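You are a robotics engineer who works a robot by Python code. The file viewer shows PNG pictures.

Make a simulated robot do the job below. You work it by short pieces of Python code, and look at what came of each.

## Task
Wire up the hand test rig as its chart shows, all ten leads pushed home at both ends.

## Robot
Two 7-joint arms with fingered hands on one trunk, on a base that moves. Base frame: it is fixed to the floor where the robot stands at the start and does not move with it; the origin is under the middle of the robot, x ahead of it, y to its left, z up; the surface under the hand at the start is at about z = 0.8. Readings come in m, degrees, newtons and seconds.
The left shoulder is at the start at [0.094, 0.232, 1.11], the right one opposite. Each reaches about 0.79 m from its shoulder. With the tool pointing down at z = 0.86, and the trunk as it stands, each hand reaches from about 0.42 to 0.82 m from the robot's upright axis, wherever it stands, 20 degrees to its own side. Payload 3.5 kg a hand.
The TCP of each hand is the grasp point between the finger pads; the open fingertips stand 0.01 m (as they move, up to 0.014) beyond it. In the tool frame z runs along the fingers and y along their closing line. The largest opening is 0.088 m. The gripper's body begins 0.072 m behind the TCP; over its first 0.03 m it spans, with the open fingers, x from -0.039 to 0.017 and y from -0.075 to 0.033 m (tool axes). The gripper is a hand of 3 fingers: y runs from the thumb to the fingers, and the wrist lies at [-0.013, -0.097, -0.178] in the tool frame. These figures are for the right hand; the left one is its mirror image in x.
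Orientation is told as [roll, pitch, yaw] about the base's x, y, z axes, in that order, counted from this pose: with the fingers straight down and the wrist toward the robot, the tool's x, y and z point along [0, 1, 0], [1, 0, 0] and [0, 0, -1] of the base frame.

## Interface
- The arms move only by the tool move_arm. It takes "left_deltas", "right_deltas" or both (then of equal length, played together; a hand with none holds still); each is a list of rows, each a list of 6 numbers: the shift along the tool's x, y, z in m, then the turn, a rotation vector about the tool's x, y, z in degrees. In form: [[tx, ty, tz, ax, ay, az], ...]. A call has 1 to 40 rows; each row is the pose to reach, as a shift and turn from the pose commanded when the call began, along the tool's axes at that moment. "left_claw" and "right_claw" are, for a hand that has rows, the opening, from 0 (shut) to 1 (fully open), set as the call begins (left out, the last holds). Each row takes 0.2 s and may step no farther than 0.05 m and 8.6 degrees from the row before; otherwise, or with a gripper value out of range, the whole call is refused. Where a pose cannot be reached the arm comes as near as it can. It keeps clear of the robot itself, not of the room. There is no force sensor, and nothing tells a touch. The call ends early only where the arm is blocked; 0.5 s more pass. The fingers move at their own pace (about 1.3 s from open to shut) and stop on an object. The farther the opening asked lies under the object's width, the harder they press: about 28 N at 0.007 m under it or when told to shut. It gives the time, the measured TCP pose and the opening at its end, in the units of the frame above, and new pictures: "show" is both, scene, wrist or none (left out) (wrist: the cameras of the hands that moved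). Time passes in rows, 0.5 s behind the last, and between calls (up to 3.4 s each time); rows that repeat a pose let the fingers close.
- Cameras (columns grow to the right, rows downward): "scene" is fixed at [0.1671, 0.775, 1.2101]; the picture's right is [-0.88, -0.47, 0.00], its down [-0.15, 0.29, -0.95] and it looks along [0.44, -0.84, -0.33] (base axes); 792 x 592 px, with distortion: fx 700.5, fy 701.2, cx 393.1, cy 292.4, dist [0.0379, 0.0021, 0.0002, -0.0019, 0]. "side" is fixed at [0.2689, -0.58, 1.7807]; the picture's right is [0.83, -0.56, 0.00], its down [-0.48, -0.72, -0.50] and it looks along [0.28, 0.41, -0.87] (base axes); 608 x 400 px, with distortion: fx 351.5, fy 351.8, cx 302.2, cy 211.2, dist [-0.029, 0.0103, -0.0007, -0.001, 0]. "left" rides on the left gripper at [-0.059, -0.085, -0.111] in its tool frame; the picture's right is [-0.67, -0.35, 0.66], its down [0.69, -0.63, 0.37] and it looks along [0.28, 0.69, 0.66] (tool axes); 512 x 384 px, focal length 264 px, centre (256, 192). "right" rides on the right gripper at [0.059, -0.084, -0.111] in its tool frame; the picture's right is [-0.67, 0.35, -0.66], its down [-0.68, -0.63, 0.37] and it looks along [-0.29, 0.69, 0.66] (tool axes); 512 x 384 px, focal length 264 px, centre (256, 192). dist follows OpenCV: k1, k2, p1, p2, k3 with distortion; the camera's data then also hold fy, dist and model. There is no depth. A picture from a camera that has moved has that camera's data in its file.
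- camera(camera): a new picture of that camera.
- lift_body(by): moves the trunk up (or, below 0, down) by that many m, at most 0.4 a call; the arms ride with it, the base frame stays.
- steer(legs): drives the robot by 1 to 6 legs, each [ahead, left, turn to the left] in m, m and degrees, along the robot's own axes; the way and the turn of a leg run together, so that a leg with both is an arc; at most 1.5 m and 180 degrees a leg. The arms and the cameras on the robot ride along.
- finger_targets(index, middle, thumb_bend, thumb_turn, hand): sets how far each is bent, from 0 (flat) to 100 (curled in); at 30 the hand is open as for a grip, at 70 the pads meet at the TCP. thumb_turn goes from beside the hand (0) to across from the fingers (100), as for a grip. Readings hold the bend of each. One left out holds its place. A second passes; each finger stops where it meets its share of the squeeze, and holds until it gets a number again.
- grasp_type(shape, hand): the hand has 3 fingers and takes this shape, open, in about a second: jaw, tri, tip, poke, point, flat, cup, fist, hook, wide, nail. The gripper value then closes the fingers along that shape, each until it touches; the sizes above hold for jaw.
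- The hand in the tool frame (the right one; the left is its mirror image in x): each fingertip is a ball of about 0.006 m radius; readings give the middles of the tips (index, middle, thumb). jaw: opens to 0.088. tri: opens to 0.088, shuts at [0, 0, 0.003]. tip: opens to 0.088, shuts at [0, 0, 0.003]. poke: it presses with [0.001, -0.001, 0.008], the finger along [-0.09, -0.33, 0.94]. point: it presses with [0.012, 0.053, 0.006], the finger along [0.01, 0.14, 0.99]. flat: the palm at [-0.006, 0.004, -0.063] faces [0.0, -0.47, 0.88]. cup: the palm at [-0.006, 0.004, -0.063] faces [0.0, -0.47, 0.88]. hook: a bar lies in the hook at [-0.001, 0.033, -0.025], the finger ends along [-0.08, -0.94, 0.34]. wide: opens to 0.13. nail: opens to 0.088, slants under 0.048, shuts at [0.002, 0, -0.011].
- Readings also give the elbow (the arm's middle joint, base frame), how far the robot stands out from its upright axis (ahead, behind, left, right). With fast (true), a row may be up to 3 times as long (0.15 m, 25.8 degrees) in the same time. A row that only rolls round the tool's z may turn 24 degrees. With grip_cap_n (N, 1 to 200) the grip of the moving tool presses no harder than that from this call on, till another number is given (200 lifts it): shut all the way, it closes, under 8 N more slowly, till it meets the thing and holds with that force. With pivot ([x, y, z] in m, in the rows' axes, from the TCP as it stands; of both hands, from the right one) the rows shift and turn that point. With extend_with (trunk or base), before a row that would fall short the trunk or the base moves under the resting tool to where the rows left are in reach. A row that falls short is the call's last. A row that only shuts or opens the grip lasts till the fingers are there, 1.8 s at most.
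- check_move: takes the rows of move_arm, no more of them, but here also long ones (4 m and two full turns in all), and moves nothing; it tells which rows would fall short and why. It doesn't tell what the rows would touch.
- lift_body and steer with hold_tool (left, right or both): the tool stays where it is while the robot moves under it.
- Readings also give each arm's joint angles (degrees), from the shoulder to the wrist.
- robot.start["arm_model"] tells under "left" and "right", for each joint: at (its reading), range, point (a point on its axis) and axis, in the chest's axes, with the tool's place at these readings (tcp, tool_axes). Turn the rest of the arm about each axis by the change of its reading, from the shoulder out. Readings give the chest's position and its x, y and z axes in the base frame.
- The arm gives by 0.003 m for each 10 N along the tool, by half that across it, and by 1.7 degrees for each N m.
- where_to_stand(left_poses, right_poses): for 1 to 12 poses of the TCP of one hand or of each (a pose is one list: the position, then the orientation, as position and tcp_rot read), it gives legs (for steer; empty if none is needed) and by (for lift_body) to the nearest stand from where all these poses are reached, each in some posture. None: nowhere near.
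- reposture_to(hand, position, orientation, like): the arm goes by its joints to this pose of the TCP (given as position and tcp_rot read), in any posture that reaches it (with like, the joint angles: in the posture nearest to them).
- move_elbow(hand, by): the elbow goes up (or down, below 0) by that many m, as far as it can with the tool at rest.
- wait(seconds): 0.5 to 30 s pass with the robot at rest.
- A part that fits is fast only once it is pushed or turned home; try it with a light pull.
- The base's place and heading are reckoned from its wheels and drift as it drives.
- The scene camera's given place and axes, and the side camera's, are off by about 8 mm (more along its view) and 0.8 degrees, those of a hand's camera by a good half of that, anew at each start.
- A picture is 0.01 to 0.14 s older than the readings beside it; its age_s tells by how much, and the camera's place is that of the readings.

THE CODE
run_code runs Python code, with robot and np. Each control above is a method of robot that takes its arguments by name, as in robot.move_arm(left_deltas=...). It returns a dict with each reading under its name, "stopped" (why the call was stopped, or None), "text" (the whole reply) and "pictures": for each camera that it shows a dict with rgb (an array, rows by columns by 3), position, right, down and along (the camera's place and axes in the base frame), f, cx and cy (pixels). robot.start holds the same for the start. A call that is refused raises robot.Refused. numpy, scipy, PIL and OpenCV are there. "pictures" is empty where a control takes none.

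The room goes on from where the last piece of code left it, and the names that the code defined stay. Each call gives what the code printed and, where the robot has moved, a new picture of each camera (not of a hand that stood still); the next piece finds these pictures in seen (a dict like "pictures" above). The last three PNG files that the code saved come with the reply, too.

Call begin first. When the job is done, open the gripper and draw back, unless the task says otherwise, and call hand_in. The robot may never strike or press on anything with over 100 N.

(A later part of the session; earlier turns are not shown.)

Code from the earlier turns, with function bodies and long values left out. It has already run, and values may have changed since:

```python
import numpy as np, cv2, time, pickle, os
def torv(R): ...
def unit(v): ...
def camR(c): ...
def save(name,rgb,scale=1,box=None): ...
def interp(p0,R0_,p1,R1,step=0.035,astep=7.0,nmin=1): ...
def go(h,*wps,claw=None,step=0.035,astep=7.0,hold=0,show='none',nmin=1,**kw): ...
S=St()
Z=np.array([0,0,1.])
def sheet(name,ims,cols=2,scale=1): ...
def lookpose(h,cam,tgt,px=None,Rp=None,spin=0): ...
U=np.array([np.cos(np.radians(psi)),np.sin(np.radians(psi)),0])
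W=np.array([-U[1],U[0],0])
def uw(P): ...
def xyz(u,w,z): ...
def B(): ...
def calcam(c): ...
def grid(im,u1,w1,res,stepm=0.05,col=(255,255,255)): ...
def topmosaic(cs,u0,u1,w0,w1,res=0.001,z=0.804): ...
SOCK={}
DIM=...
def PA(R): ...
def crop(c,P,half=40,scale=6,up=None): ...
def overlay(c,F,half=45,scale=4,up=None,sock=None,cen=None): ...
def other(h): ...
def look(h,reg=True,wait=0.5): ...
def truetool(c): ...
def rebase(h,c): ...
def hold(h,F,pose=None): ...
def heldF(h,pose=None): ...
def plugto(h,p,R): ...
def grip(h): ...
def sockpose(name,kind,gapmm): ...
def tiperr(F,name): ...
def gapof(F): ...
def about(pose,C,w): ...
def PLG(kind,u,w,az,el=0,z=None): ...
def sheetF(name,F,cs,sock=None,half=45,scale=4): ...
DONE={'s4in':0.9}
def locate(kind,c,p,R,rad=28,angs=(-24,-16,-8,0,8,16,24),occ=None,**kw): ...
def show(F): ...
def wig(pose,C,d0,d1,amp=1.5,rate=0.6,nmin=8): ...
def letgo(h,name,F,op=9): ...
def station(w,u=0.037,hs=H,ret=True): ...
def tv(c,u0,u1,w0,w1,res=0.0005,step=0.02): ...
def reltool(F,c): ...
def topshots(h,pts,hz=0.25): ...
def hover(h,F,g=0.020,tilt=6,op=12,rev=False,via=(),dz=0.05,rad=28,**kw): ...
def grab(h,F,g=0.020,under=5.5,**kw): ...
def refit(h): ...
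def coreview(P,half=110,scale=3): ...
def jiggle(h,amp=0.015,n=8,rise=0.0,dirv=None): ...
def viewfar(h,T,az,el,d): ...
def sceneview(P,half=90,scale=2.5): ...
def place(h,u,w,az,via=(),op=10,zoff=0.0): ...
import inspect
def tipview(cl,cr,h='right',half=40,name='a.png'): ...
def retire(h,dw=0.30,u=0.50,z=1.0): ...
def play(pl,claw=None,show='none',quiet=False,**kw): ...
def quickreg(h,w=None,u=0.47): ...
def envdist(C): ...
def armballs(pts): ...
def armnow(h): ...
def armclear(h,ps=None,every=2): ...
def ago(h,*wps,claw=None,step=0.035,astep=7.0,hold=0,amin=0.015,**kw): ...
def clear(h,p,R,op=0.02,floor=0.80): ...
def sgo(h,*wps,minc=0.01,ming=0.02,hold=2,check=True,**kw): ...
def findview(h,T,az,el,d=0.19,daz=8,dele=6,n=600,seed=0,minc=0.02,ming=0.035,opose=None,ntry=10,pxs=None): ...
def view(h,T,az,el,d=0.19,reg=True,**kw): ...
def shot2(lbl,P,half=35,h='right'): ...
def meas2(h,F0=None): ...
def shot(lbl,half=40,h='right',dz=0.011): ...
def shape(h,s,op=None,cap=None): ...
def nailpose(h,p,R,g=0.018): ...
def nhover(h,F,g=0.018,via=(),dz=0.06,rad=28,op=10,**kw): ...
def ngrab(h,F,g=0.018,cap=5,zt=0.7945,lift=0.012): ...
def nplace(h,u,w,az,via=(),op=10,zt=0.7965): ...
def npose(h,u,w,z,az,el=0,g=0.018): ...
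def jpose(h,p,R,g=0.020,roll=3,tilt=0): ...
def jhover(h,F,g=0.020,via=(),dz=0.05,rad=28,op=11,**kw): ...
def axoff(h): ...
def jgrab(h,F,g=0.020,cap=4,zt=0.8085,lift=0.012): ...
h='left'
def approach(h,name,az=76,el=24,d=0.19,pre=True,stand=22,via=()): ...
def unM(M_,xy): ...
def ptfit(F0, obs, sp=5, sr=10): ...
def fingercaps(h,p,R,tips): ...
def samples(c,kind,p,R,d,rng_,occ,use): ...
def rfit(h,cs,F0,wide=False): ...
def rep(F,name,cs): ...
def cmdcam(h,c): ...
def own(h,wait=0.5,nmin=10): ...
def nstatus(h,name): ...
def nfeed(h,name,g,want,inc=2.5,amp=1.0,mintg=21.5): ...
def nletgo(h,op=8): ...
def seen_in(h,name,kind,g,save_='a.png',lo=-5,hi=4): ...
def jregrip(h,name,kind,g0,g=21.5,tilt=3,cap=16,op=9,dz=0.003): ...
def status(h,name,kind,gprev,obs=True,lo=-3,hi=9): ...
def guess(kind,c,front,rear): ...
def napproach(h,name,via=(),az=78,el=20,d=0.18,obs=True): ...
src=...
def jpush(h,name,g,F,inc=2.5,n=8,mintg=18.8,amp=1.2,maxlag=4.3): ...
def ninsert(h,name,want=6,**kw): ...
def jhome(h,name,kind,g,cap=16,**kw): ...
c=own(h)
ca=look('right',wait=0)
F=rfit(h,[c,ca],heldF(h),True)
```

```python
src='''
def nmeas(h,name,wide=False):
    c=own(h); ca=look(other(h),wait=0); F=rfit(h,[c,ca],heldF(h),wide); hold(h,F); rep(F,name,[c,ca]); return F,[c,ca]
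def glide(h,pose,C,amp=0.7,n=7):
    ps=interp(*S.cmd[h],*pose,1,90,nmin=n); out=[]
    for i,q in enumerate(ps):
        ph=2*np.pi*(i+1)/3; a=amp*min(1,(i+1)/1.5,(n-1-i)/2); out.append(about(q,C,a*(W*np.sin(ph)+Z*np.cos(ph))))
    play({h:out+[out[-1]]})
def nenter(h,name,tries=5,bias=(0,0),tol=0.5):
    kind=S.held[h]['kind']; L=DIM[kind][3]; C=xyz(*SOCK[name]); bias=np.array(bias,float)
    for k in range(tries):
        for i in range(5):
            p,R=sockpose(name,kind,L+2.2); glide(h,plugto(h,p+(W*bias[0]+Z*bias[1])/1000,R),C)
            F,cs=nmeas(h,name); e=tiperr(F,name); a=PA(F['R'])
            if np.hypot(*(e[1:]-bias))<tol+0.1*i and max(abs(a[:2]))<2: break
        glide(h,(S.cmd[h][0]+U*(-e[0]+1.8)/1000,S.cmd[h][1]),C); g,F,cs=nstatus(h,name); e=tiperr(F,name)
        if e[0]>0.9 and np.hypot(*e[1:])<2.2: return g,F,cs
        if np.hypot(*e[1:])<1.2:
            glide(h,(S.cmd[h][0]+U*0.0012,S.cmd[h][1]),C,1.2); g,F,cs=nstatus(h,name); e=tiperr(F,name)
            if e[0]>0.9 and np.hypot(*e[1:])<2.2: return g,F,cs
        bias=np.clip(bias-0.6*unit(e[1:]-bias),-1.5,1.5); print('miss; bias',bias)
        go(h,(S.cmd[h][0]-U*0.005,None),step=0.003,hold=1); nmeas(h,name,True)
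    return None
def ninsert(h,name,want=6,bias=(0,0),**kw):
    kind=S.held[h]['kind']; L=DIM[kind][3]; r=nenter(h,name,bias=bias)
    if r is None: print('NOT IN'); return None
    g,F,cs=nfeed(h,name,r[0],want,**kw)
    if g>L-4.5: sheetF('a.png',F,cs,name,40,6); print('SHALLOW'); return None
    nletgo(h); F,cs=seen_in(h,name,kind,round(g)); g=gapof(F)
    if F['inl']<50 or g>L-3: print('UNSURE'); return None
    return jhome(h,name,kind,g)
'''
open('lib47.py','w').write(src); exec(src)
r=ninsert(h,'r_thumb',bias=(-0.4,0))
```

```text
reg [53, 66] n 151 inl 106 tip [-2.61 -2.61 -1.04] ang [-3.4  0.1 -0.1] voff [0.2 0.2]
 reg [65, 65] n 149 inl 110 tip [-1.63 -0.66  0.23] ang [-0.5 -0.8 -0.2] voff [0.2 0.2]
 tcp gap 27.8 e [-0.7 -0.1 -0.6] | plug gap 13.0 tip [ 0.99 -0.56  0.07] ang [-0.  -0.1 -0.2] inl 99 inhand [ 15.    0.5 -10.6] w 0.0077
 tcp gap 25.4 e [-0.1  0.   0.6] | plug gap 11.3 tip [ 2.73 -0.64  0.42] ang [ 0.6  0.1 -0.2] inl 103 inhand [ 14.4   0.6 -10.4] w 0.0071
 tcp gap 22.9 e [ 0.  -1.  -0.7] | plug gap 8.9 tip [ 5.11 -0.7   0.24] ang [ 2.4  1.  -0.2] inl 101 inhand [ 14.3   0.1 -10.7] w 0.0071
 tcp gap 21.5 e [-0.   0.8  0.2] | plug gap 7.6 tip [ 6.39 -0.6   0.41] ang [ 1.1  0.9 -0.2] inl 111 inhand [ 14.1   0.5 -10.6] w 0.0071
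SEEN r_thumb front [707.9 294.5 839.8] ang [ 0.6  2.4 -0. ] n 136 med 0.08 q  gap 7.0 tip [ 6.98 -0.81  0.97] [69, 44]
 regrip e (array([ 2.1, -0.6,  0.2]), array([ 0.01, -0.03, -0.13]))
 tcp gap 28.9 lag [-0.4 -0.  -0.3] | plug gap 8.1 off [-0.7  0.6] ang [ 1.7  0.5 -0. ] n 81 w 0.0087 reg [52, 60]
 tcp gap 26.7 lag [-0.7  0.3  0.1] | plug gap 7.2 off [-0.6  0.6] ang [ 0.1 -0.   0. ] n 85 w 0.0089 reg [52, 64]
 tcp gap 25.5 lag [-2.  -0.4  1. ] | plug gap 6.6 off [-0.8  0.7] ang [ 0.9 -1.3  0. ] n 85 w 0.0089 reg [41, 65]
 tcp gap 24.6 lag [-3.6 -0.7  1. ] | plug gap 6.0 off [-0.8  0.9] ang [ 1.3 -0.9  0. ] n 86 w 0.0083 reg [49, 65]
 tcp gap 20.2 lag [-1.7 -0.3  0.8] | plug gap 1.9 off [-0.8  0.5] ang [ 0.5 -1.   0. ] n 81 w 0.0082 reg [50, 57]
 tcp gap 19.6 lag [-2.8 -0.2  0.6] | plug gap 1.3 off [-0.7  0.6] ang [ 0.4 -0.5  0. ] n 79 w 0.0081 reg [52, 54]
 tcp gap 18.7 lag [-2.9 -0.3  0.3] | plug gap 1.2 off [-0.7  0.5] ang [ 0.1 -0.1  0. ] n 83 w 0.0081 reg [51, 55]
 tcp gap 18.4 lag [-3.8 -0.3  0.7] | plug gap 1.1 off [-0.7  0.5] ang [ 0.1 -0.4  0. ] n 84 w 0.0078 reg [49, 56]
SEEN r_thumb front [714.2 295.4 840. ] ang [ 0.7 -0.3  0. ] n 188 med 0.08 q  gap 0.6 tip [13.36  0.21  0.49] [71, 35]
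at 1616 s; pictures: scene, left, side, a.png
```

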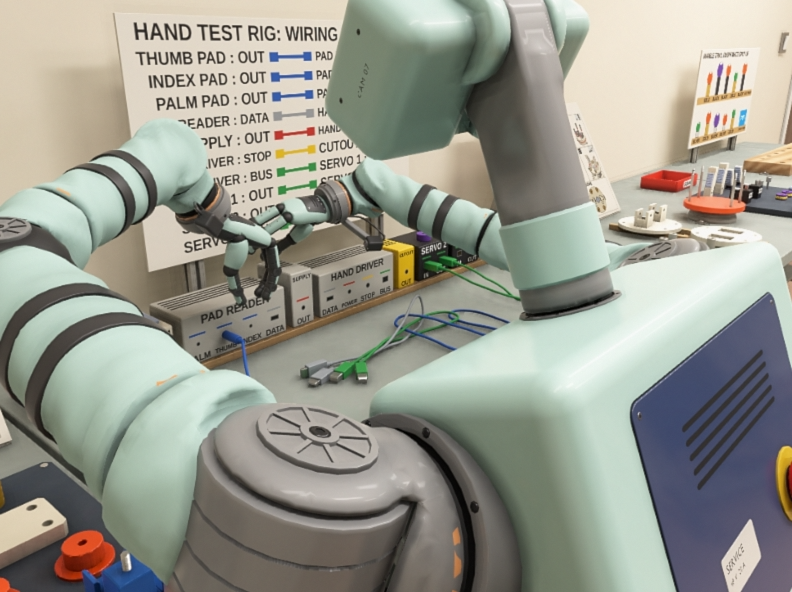

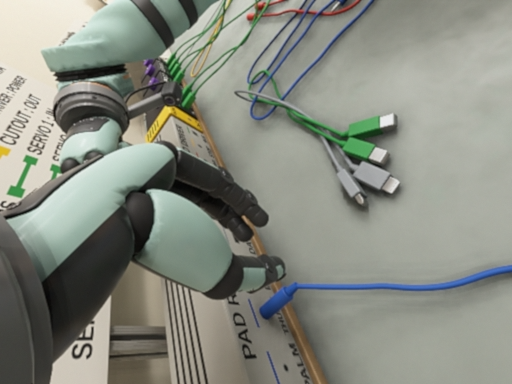

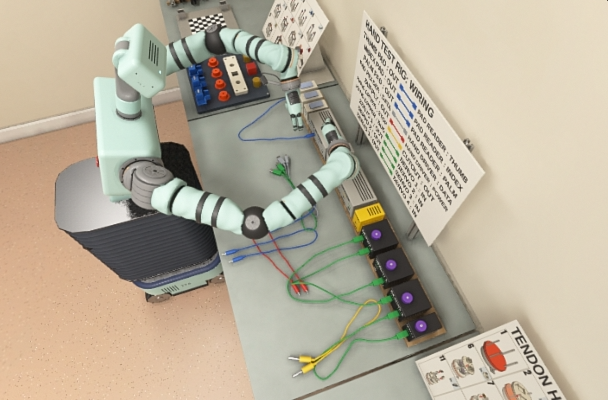

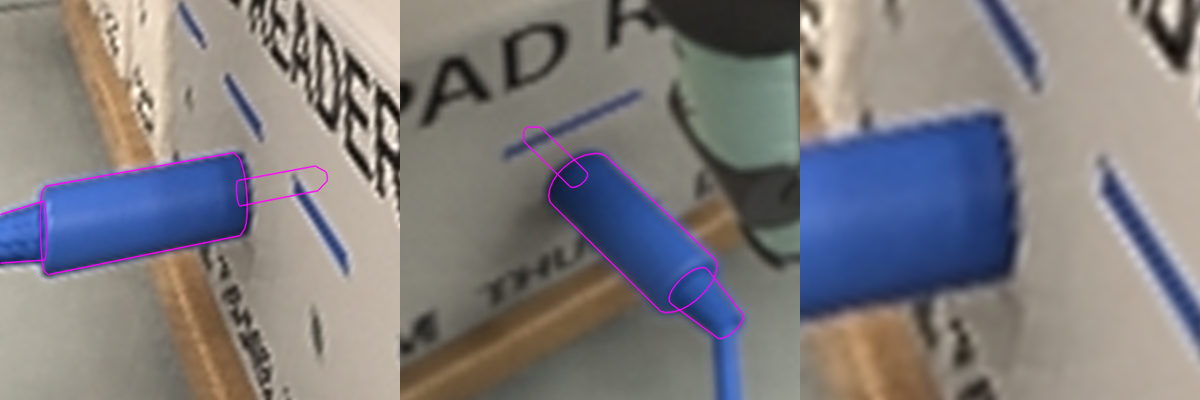

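```python
cs=station(0.03,0.0)
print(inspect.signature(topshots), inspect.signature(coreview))
import re
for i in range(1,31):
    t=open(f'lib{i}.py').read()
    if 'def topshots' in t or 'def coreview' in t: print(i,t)
```

```text
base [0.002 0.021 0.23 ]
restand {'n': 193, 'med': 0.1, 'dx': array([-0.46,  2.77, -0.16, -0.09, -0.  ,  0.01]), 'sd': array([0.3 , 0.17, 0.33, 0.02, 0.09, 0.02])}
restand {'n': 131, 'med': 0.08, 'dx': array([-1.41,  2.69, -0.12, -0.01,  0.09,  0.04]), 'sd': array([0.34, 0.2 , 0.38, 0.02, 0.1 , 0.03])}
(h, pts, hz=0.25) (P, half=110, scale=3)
at 1632 s; pictures: scene, right, left, side
```

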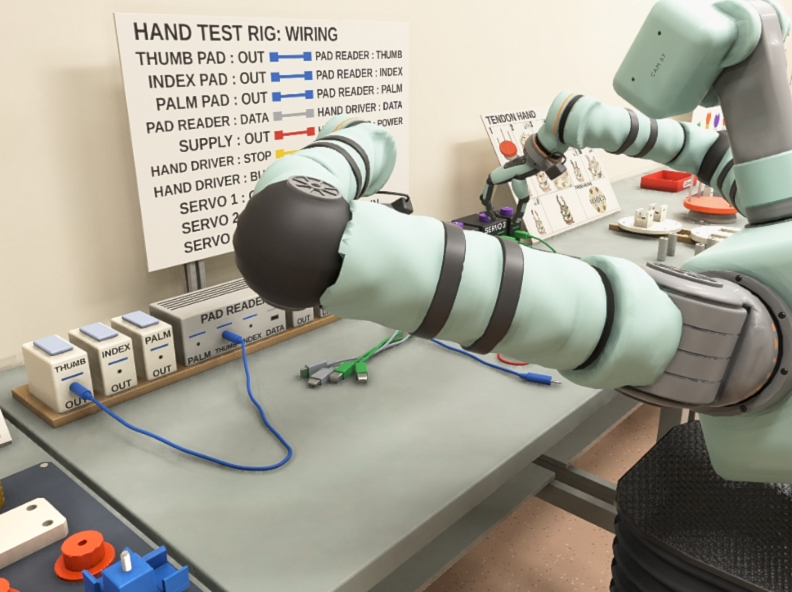

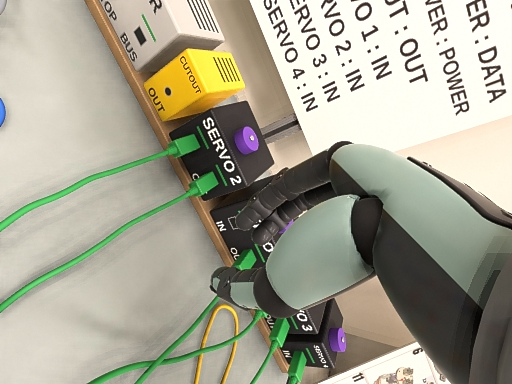

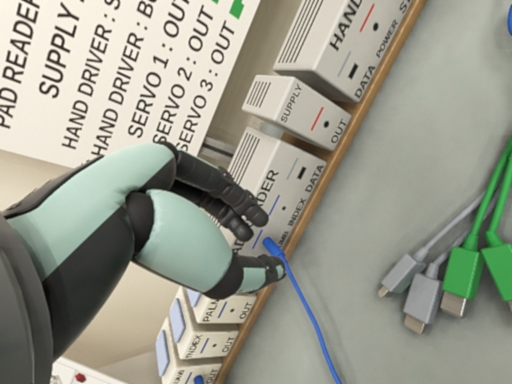

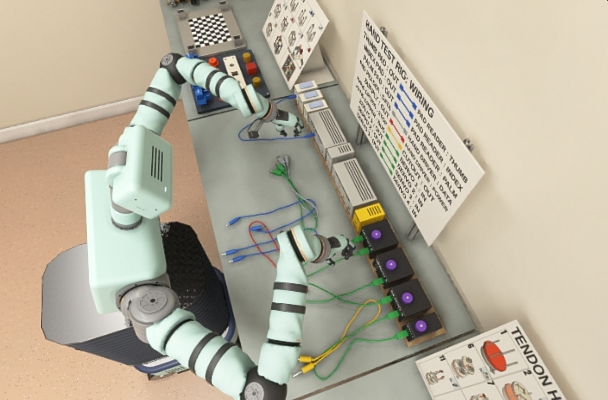

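```python
retire('left',0.33)
cs=topshots('right',[(0.47,-0.22),(0.42,-0.02),(0.57,0.0)],0.22)
im=grid(topmosaic(cs,0.29,0.70,-0.30,0.20,0.0004),0.70,0.20,0.0004,0.02); save('a.png',im)
```

```text
at 1643 s; pictures: scene, right, left, side, a.png
```

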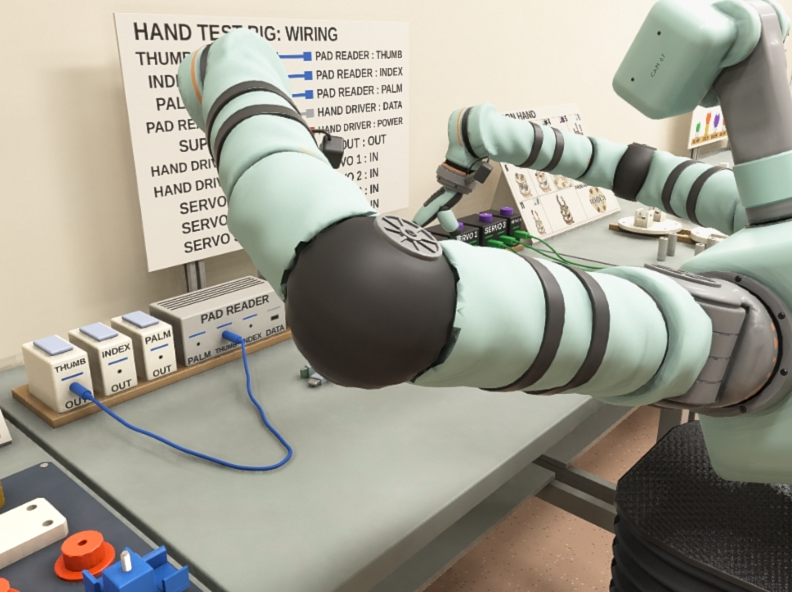

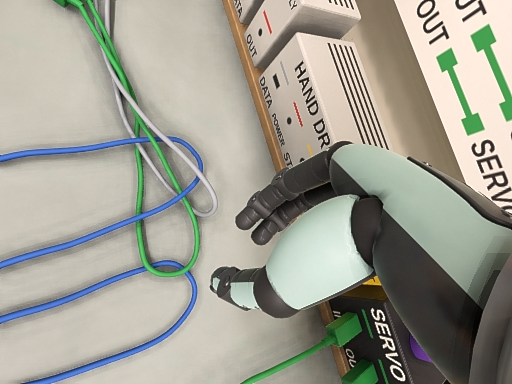

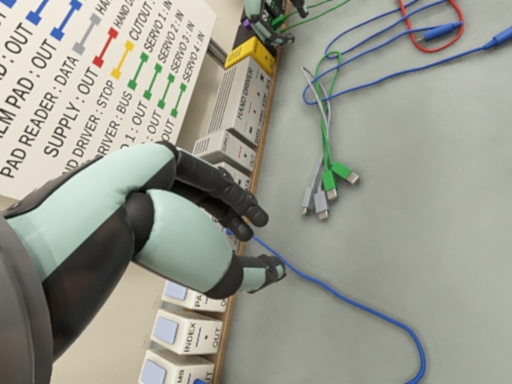

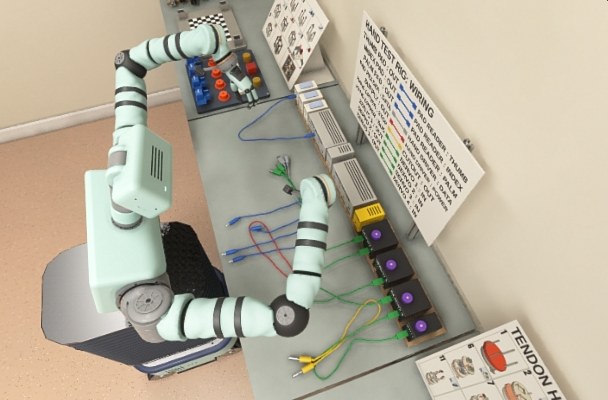

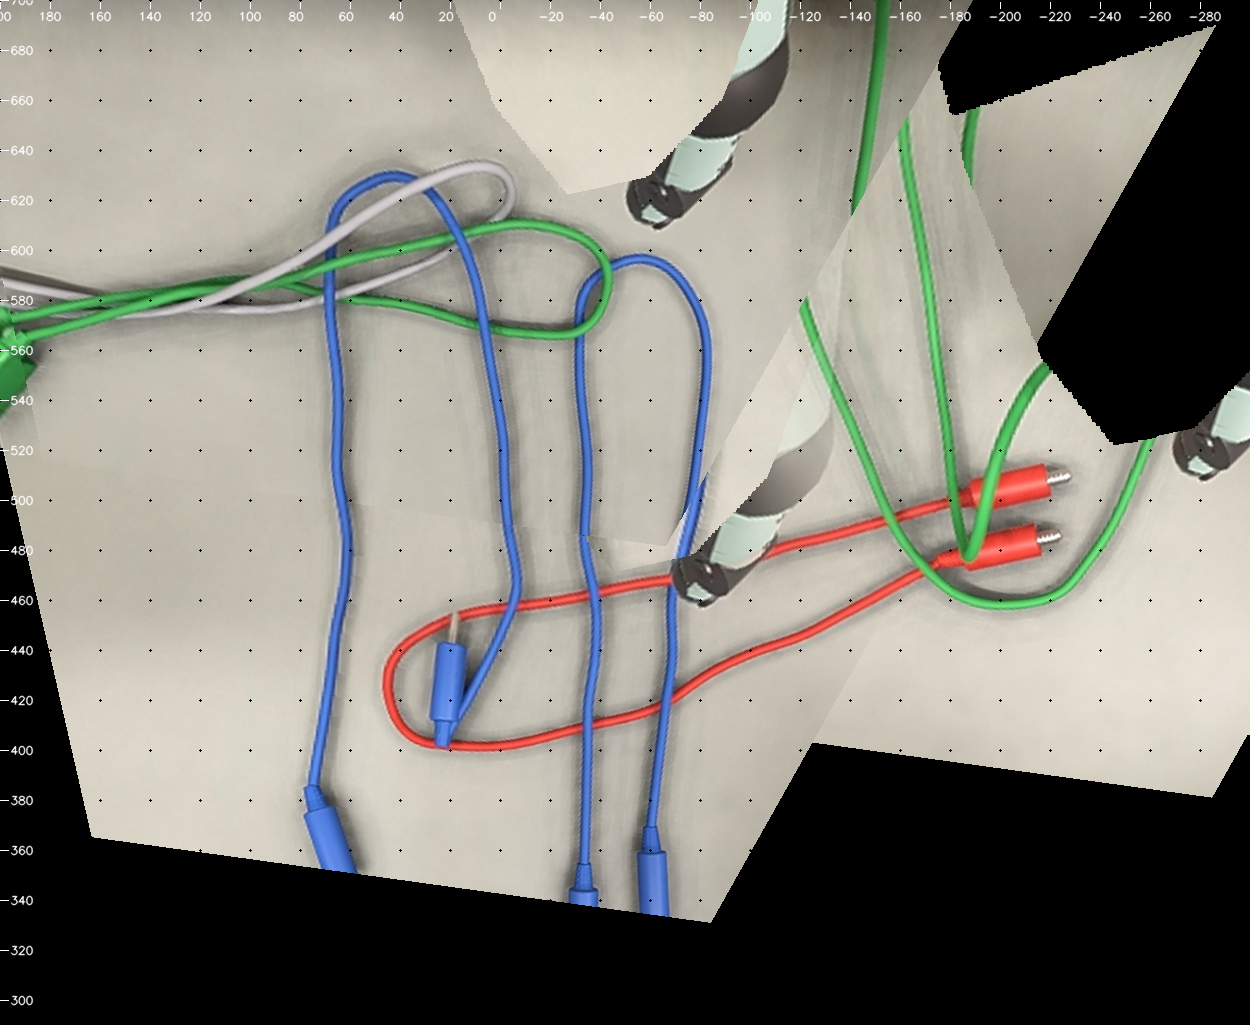

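```python
sheet('b.png',[crop(cs[1],xyz(0.44,-0.05,0.803),70,5,U)[0],crop(cs[2],xyz(0.60,0.03,0.803),70,5,U)[0]],2)
h='right'; F=PLG('blue',443,19.5,-3,z=806.5)
gp,gR=nailpose(h,F['p'],F['R'],0.016)
c,F=nhover(h,F,g=0.016,dz=0.065,op=15,via=[(gp+Z*0.13+U*0.04,gR)],rad=12,angs=(-8,0,8)); save('a.png',overlay(c,F,60,6)); print(grip(h))
```

```text
elbow right 0.9322 -> 1.0097 None
nhover front [442.1  19.  806.5] ang [-6.  0.  0.] n 137 med 0.09 q 1.02 reg 0
(0.026, [[0.4, 19.0, -11.2], [-7.5, -2.5, -39.8], [2.4, -19.7, -11.7]], [69.0, 93.0, 50.0, 100.0])
at 1652 s; pictures: scene, right, side, b.png, a.png
```

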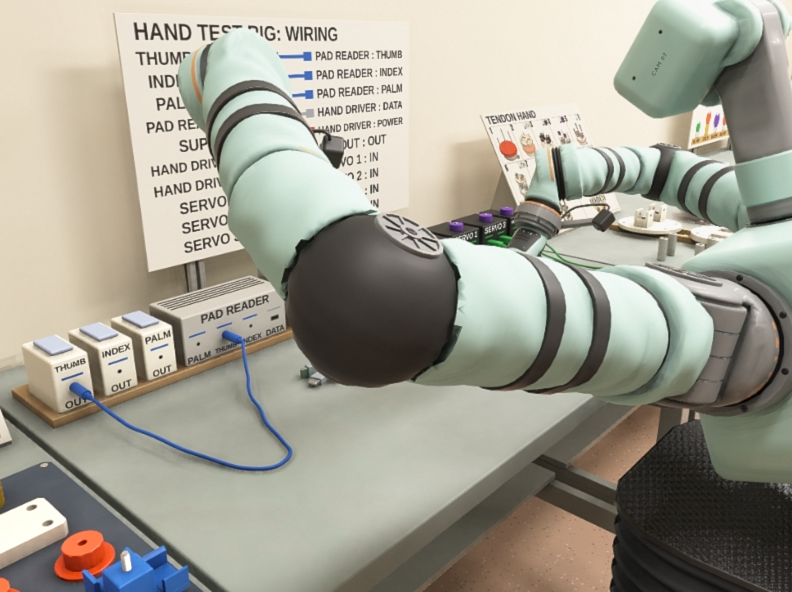

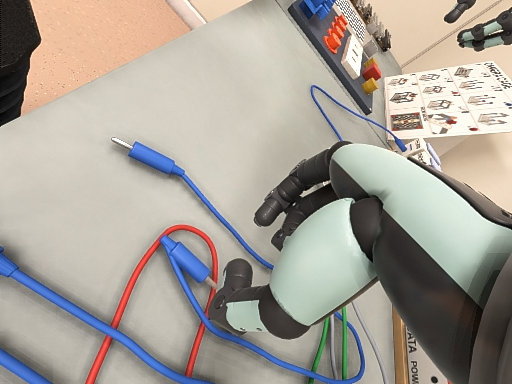

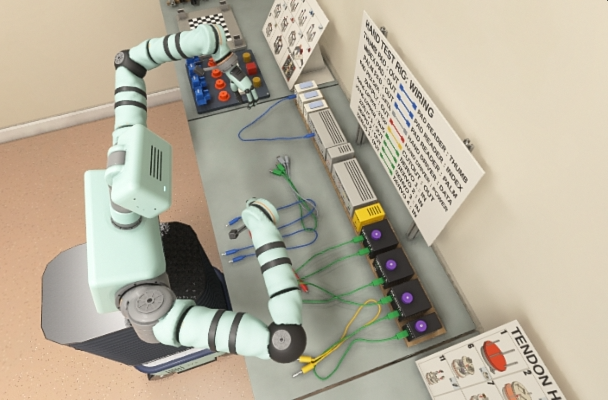

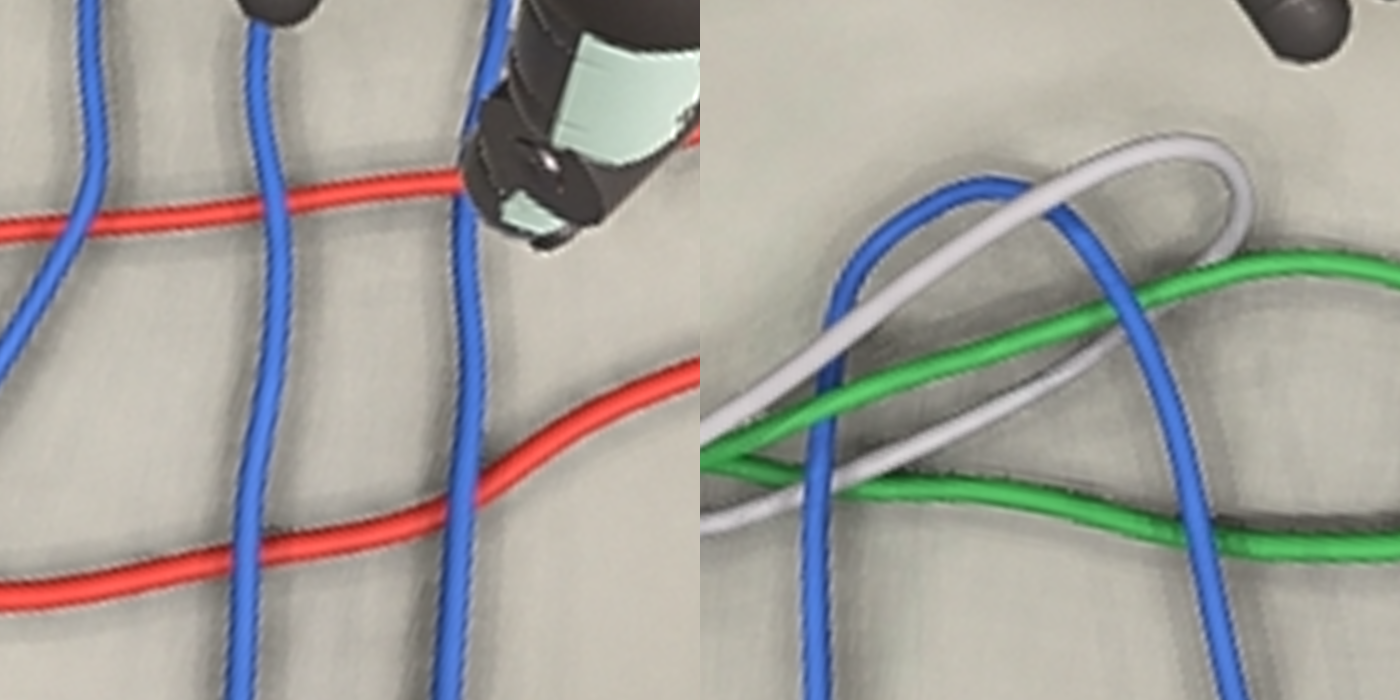

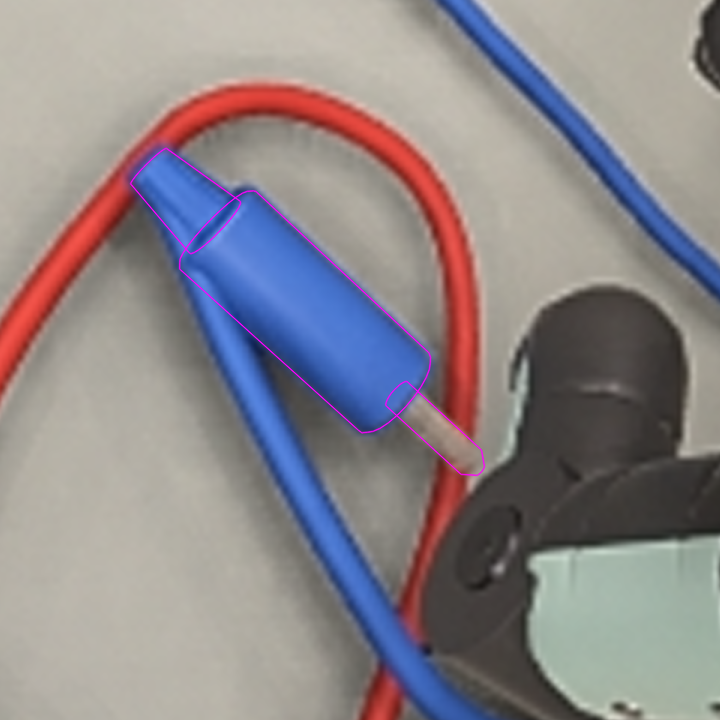

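```python
Fo=dict(F,p=F['p']-F['R'][:,1]*0.0035)
c,Fb=ngrab(h,Fo,g=0.015,cap=6,zt=0.7942,lift=0.025)
save('a.png',overlay(c,Fb,60,6))
```

```text
nheld front [440.9  19.2 830.3] ang [-1.5  1.4 -0.1] n 10 med 0.39 q  [-13.6   2.8 -11.2] (0.0052, [[3.0, 8.9, -10.8], [-6.5, -2.2, -46.9], [1.7, -5.5, -12.4]], [74.0, 99.0, 53.0, 100.0])
at 1659 s; pictures: scene, right, side, a.png
```

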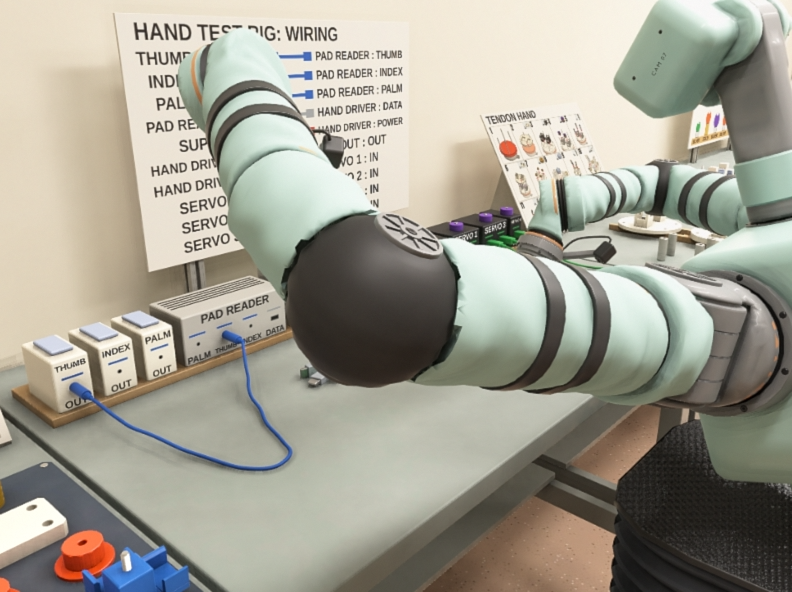

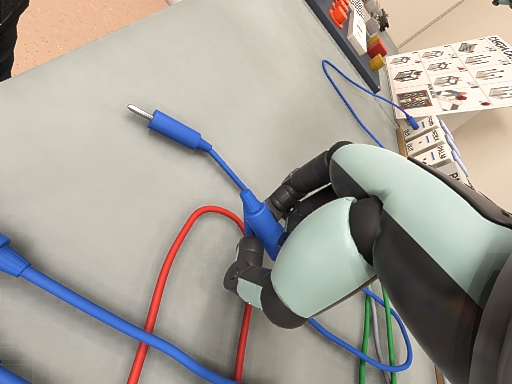

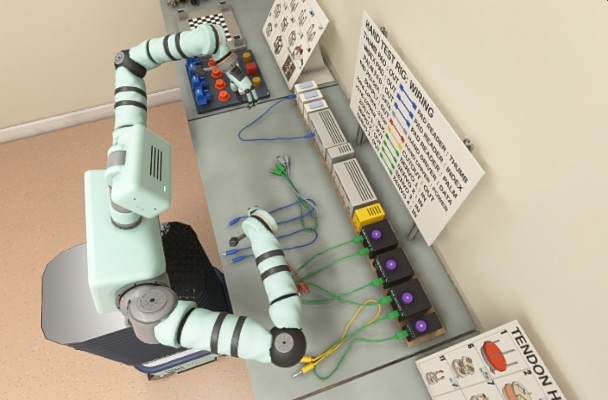

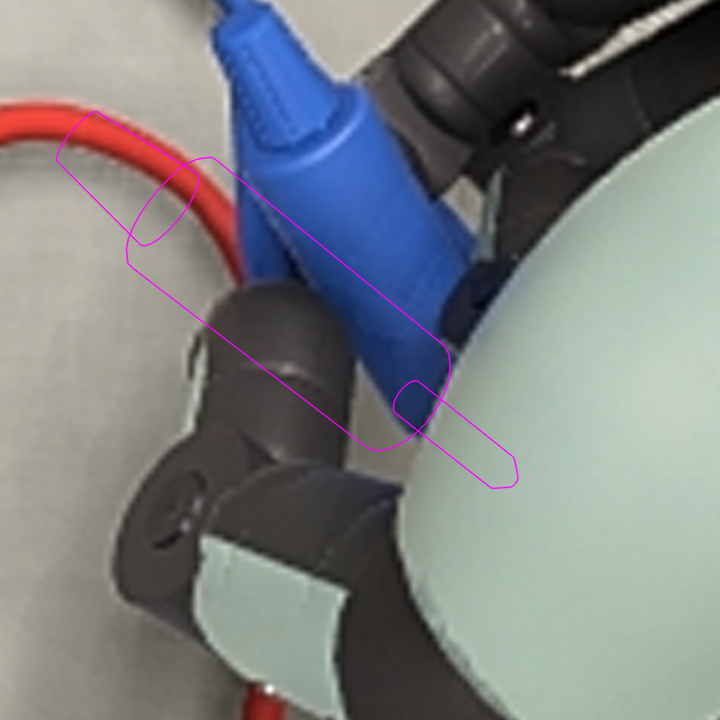

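```python
p1=npose(h,490,125,812,15,g=0.015); p1[0][2]=0.7975
sgo(h,npose(h,455,50,845,0,g=0.015),npose(h,485,115,845,15,g=0.015),step=0.012,astep=4,minc=0,hold=0)
go(h,p1,step=0.006,hold=1); go(h,(None,None),claw=34/88,hold=6); go(h,(p1[0]+Z*0.07,None),step=0.008,hold=1)
c=look(h); save('a.png',tv(c,0.38,0.62,0.0,0.24,0.0003))
```

```text
at 1670 s; pictures: scene, right, side, a.png
```

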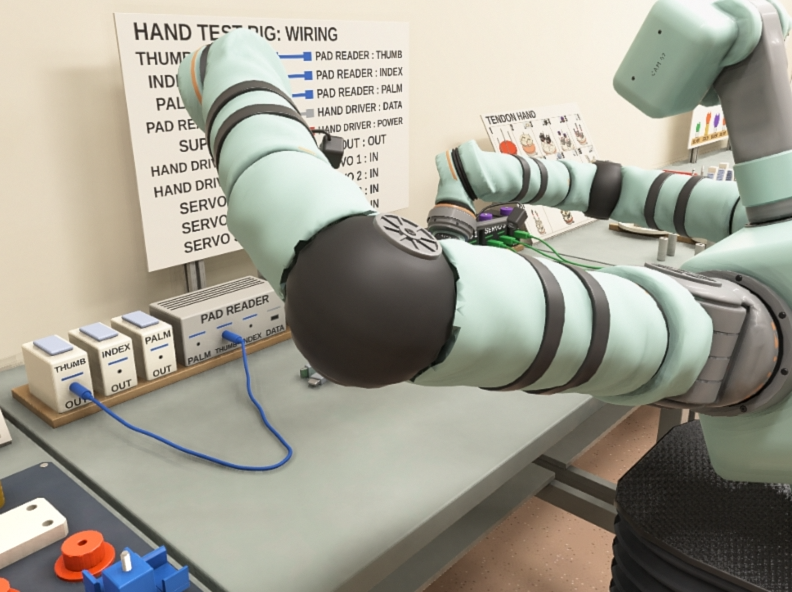

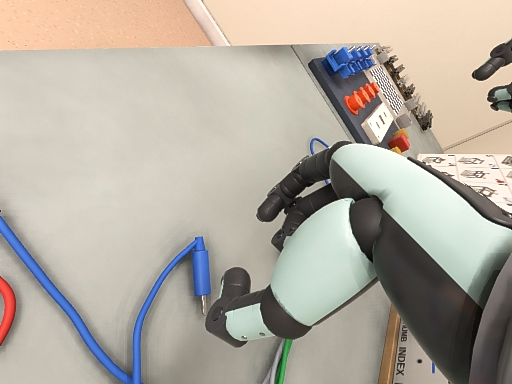

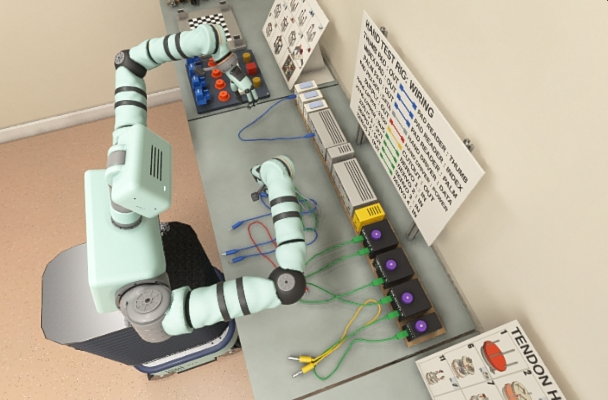

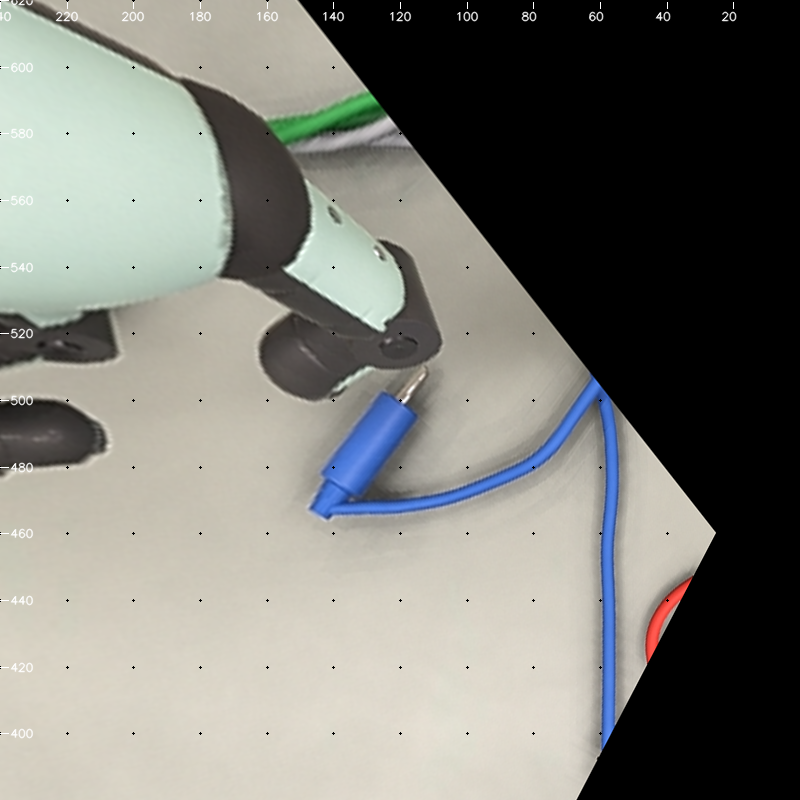

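```python
F=PLG('blue',499,120,-36)
c,F=nhover(h,F,g=0.012,dz=0.065,op=8,rad=12,angs=(-8,0,8))
c,Fb=ngrab(h,F,g=0.012,cap=6,lift=0.025)
save('a.png',overlay(c,Fb,60,6))
```

```text
nhover front [498.6 119.5 805.7] ang [-35.2  -0.    0. ] n 143 med 0.21 q 1.1 reg 47
nheld front [496.6 118.8 830.8] ang [-43.2  -4.1  -0.3] n 126 med 0.30 q  [ -8.1  -2.1 -11.3] (0.006, [[2.8, 8.2, -9.8], [-6.9, -2.2, -49.8], [3.0, -12.0, -12.5]], [74.0, 100.0, 50.0, 100.0])
at 1682 s; pictures: scene, right, side, a.png
```

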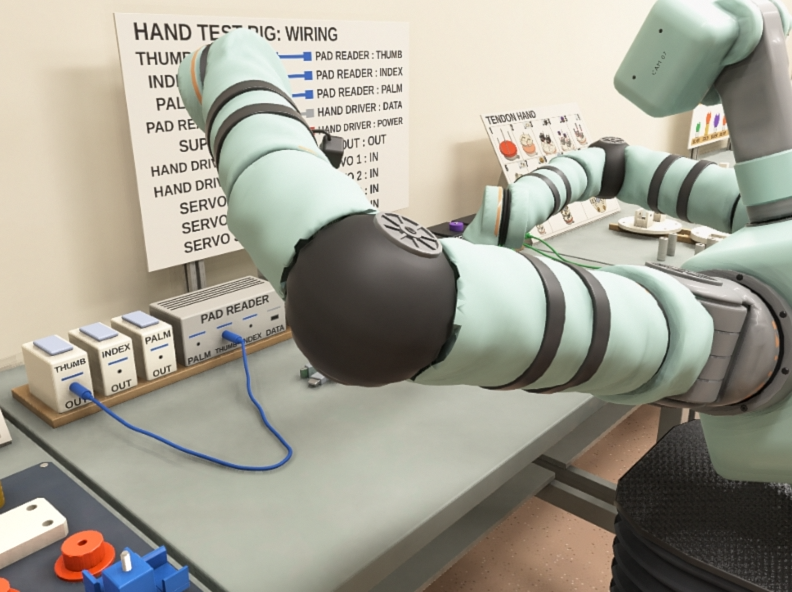

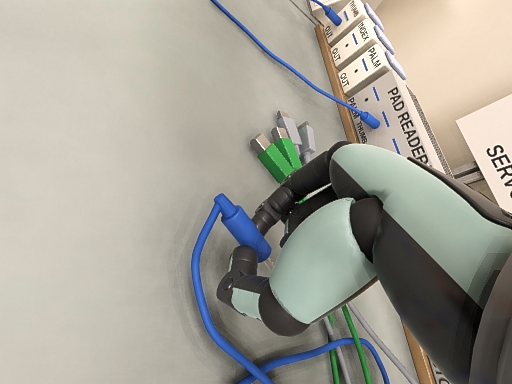

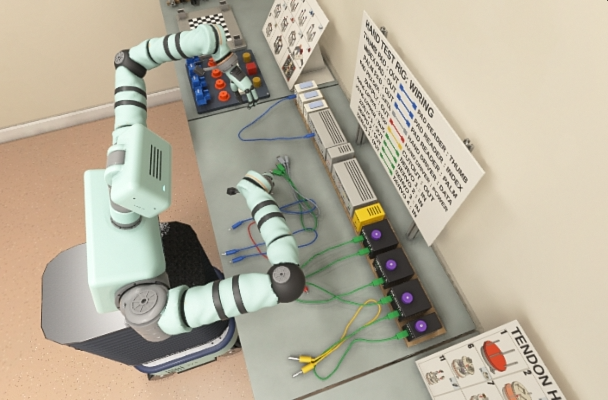

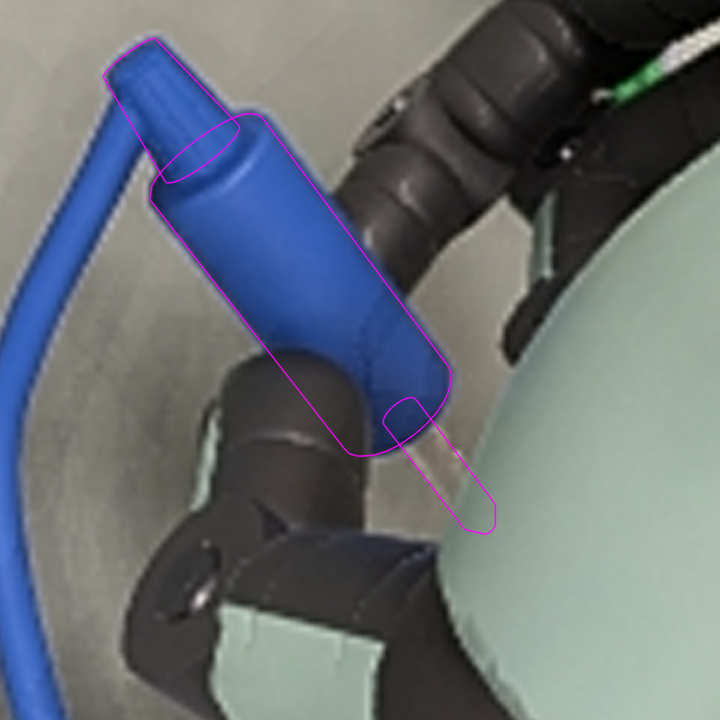

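```python
F=nplace(h,500,140,25,via=[npose(h,505,130,835,-5,g=0.011)])
c=look(h); rebase(h,c); F=locate('blue',c,F['p'],F['R'],20); print(show(F),c['reg']['n']); save('b.png',overlay(c,F,80,4))
assert F['q']>0.85
c,Fb=ngrab(h,F,g=0.020,cap=7,lift=0.025)
save('a.png',overlay(c,Fb,60,6))
```

```text
front [500.1 134.7 805.7] ang [-0.7 -0.1 -0. ] n 160 med 0.07 q 1.13 0
nheld front [498.4 133.4 831.7] ang [-0.7  0.4 -0. ] n 109 med 0.22 q  [-17.4  -1.8 -11.6] (0.0069, [[2.7, 8.0, -10.6], [-7.3, -1.7, -49.0], [2.5, -12.2, -12.5]], [74.0, 100.0, 50.0, 100.0])
at 1701 s; pictures: scene, right, side, b.png, a.png
```

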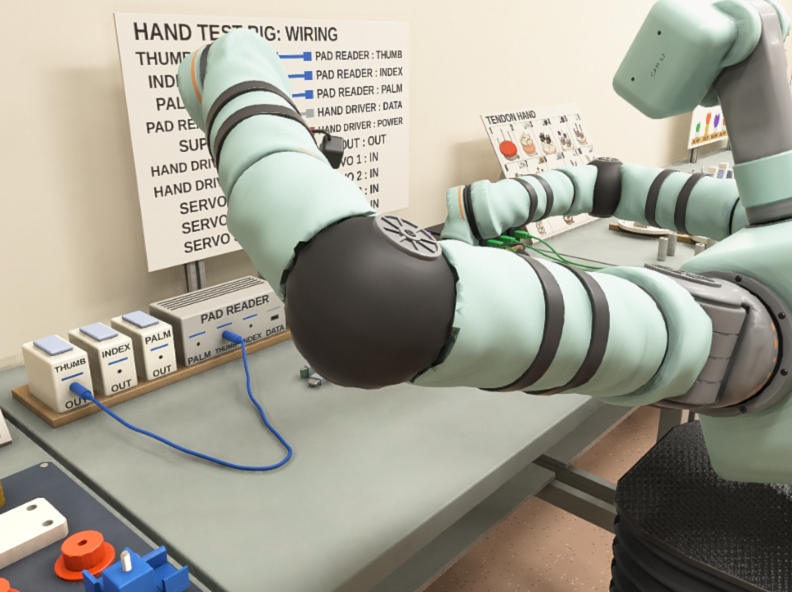

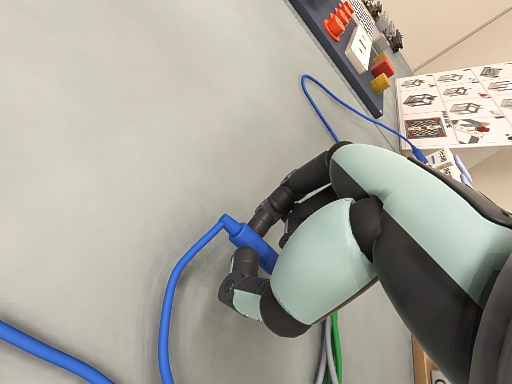

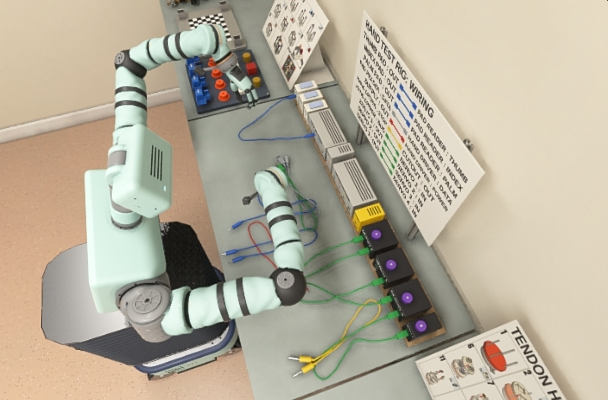

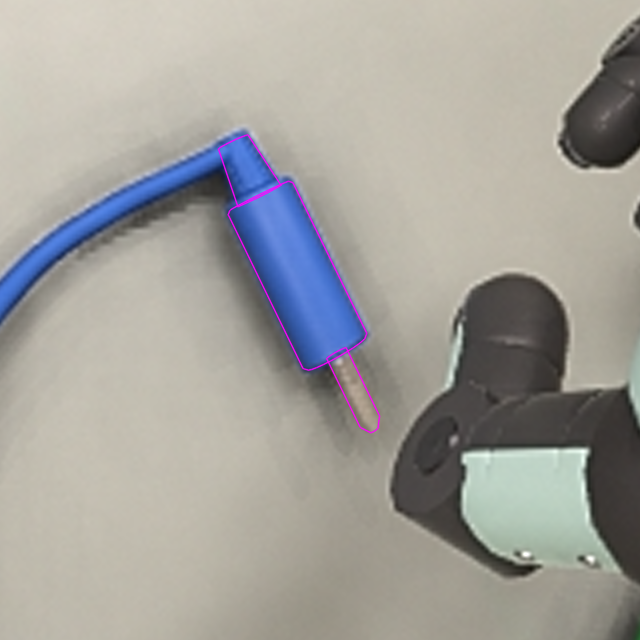

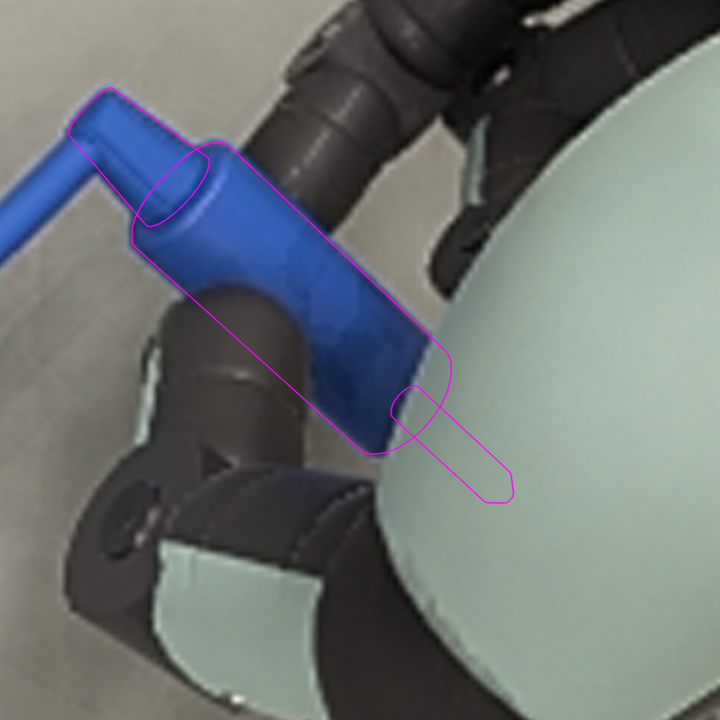

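```python
sgo(h,npose(h,520,90,890,0,5,g=0.02),npose(h,545,40,960,0,15,g=0.02),npose(h,560,25,1010,0,25,g=0.02),step=0.012,astep=4,hold=0)
v=lookpose('left',xyz(0.50,0.27,0.99),xyz(0.59,0.03,0.87),(345,170)); sgo('left',v); cl=look('left')
save('a.png',cl['rgb'],2); print(grip(h))
```

```text
(0.0061, [[3.0, 7.2, -11.5], [-7.1, -0.9, -49.6], [1.8, -12.8, -11.3]], [75.0, 100.0, 50.0, 100.0])
at 1708 s; pictures: scene, right, left, side, a.png
```

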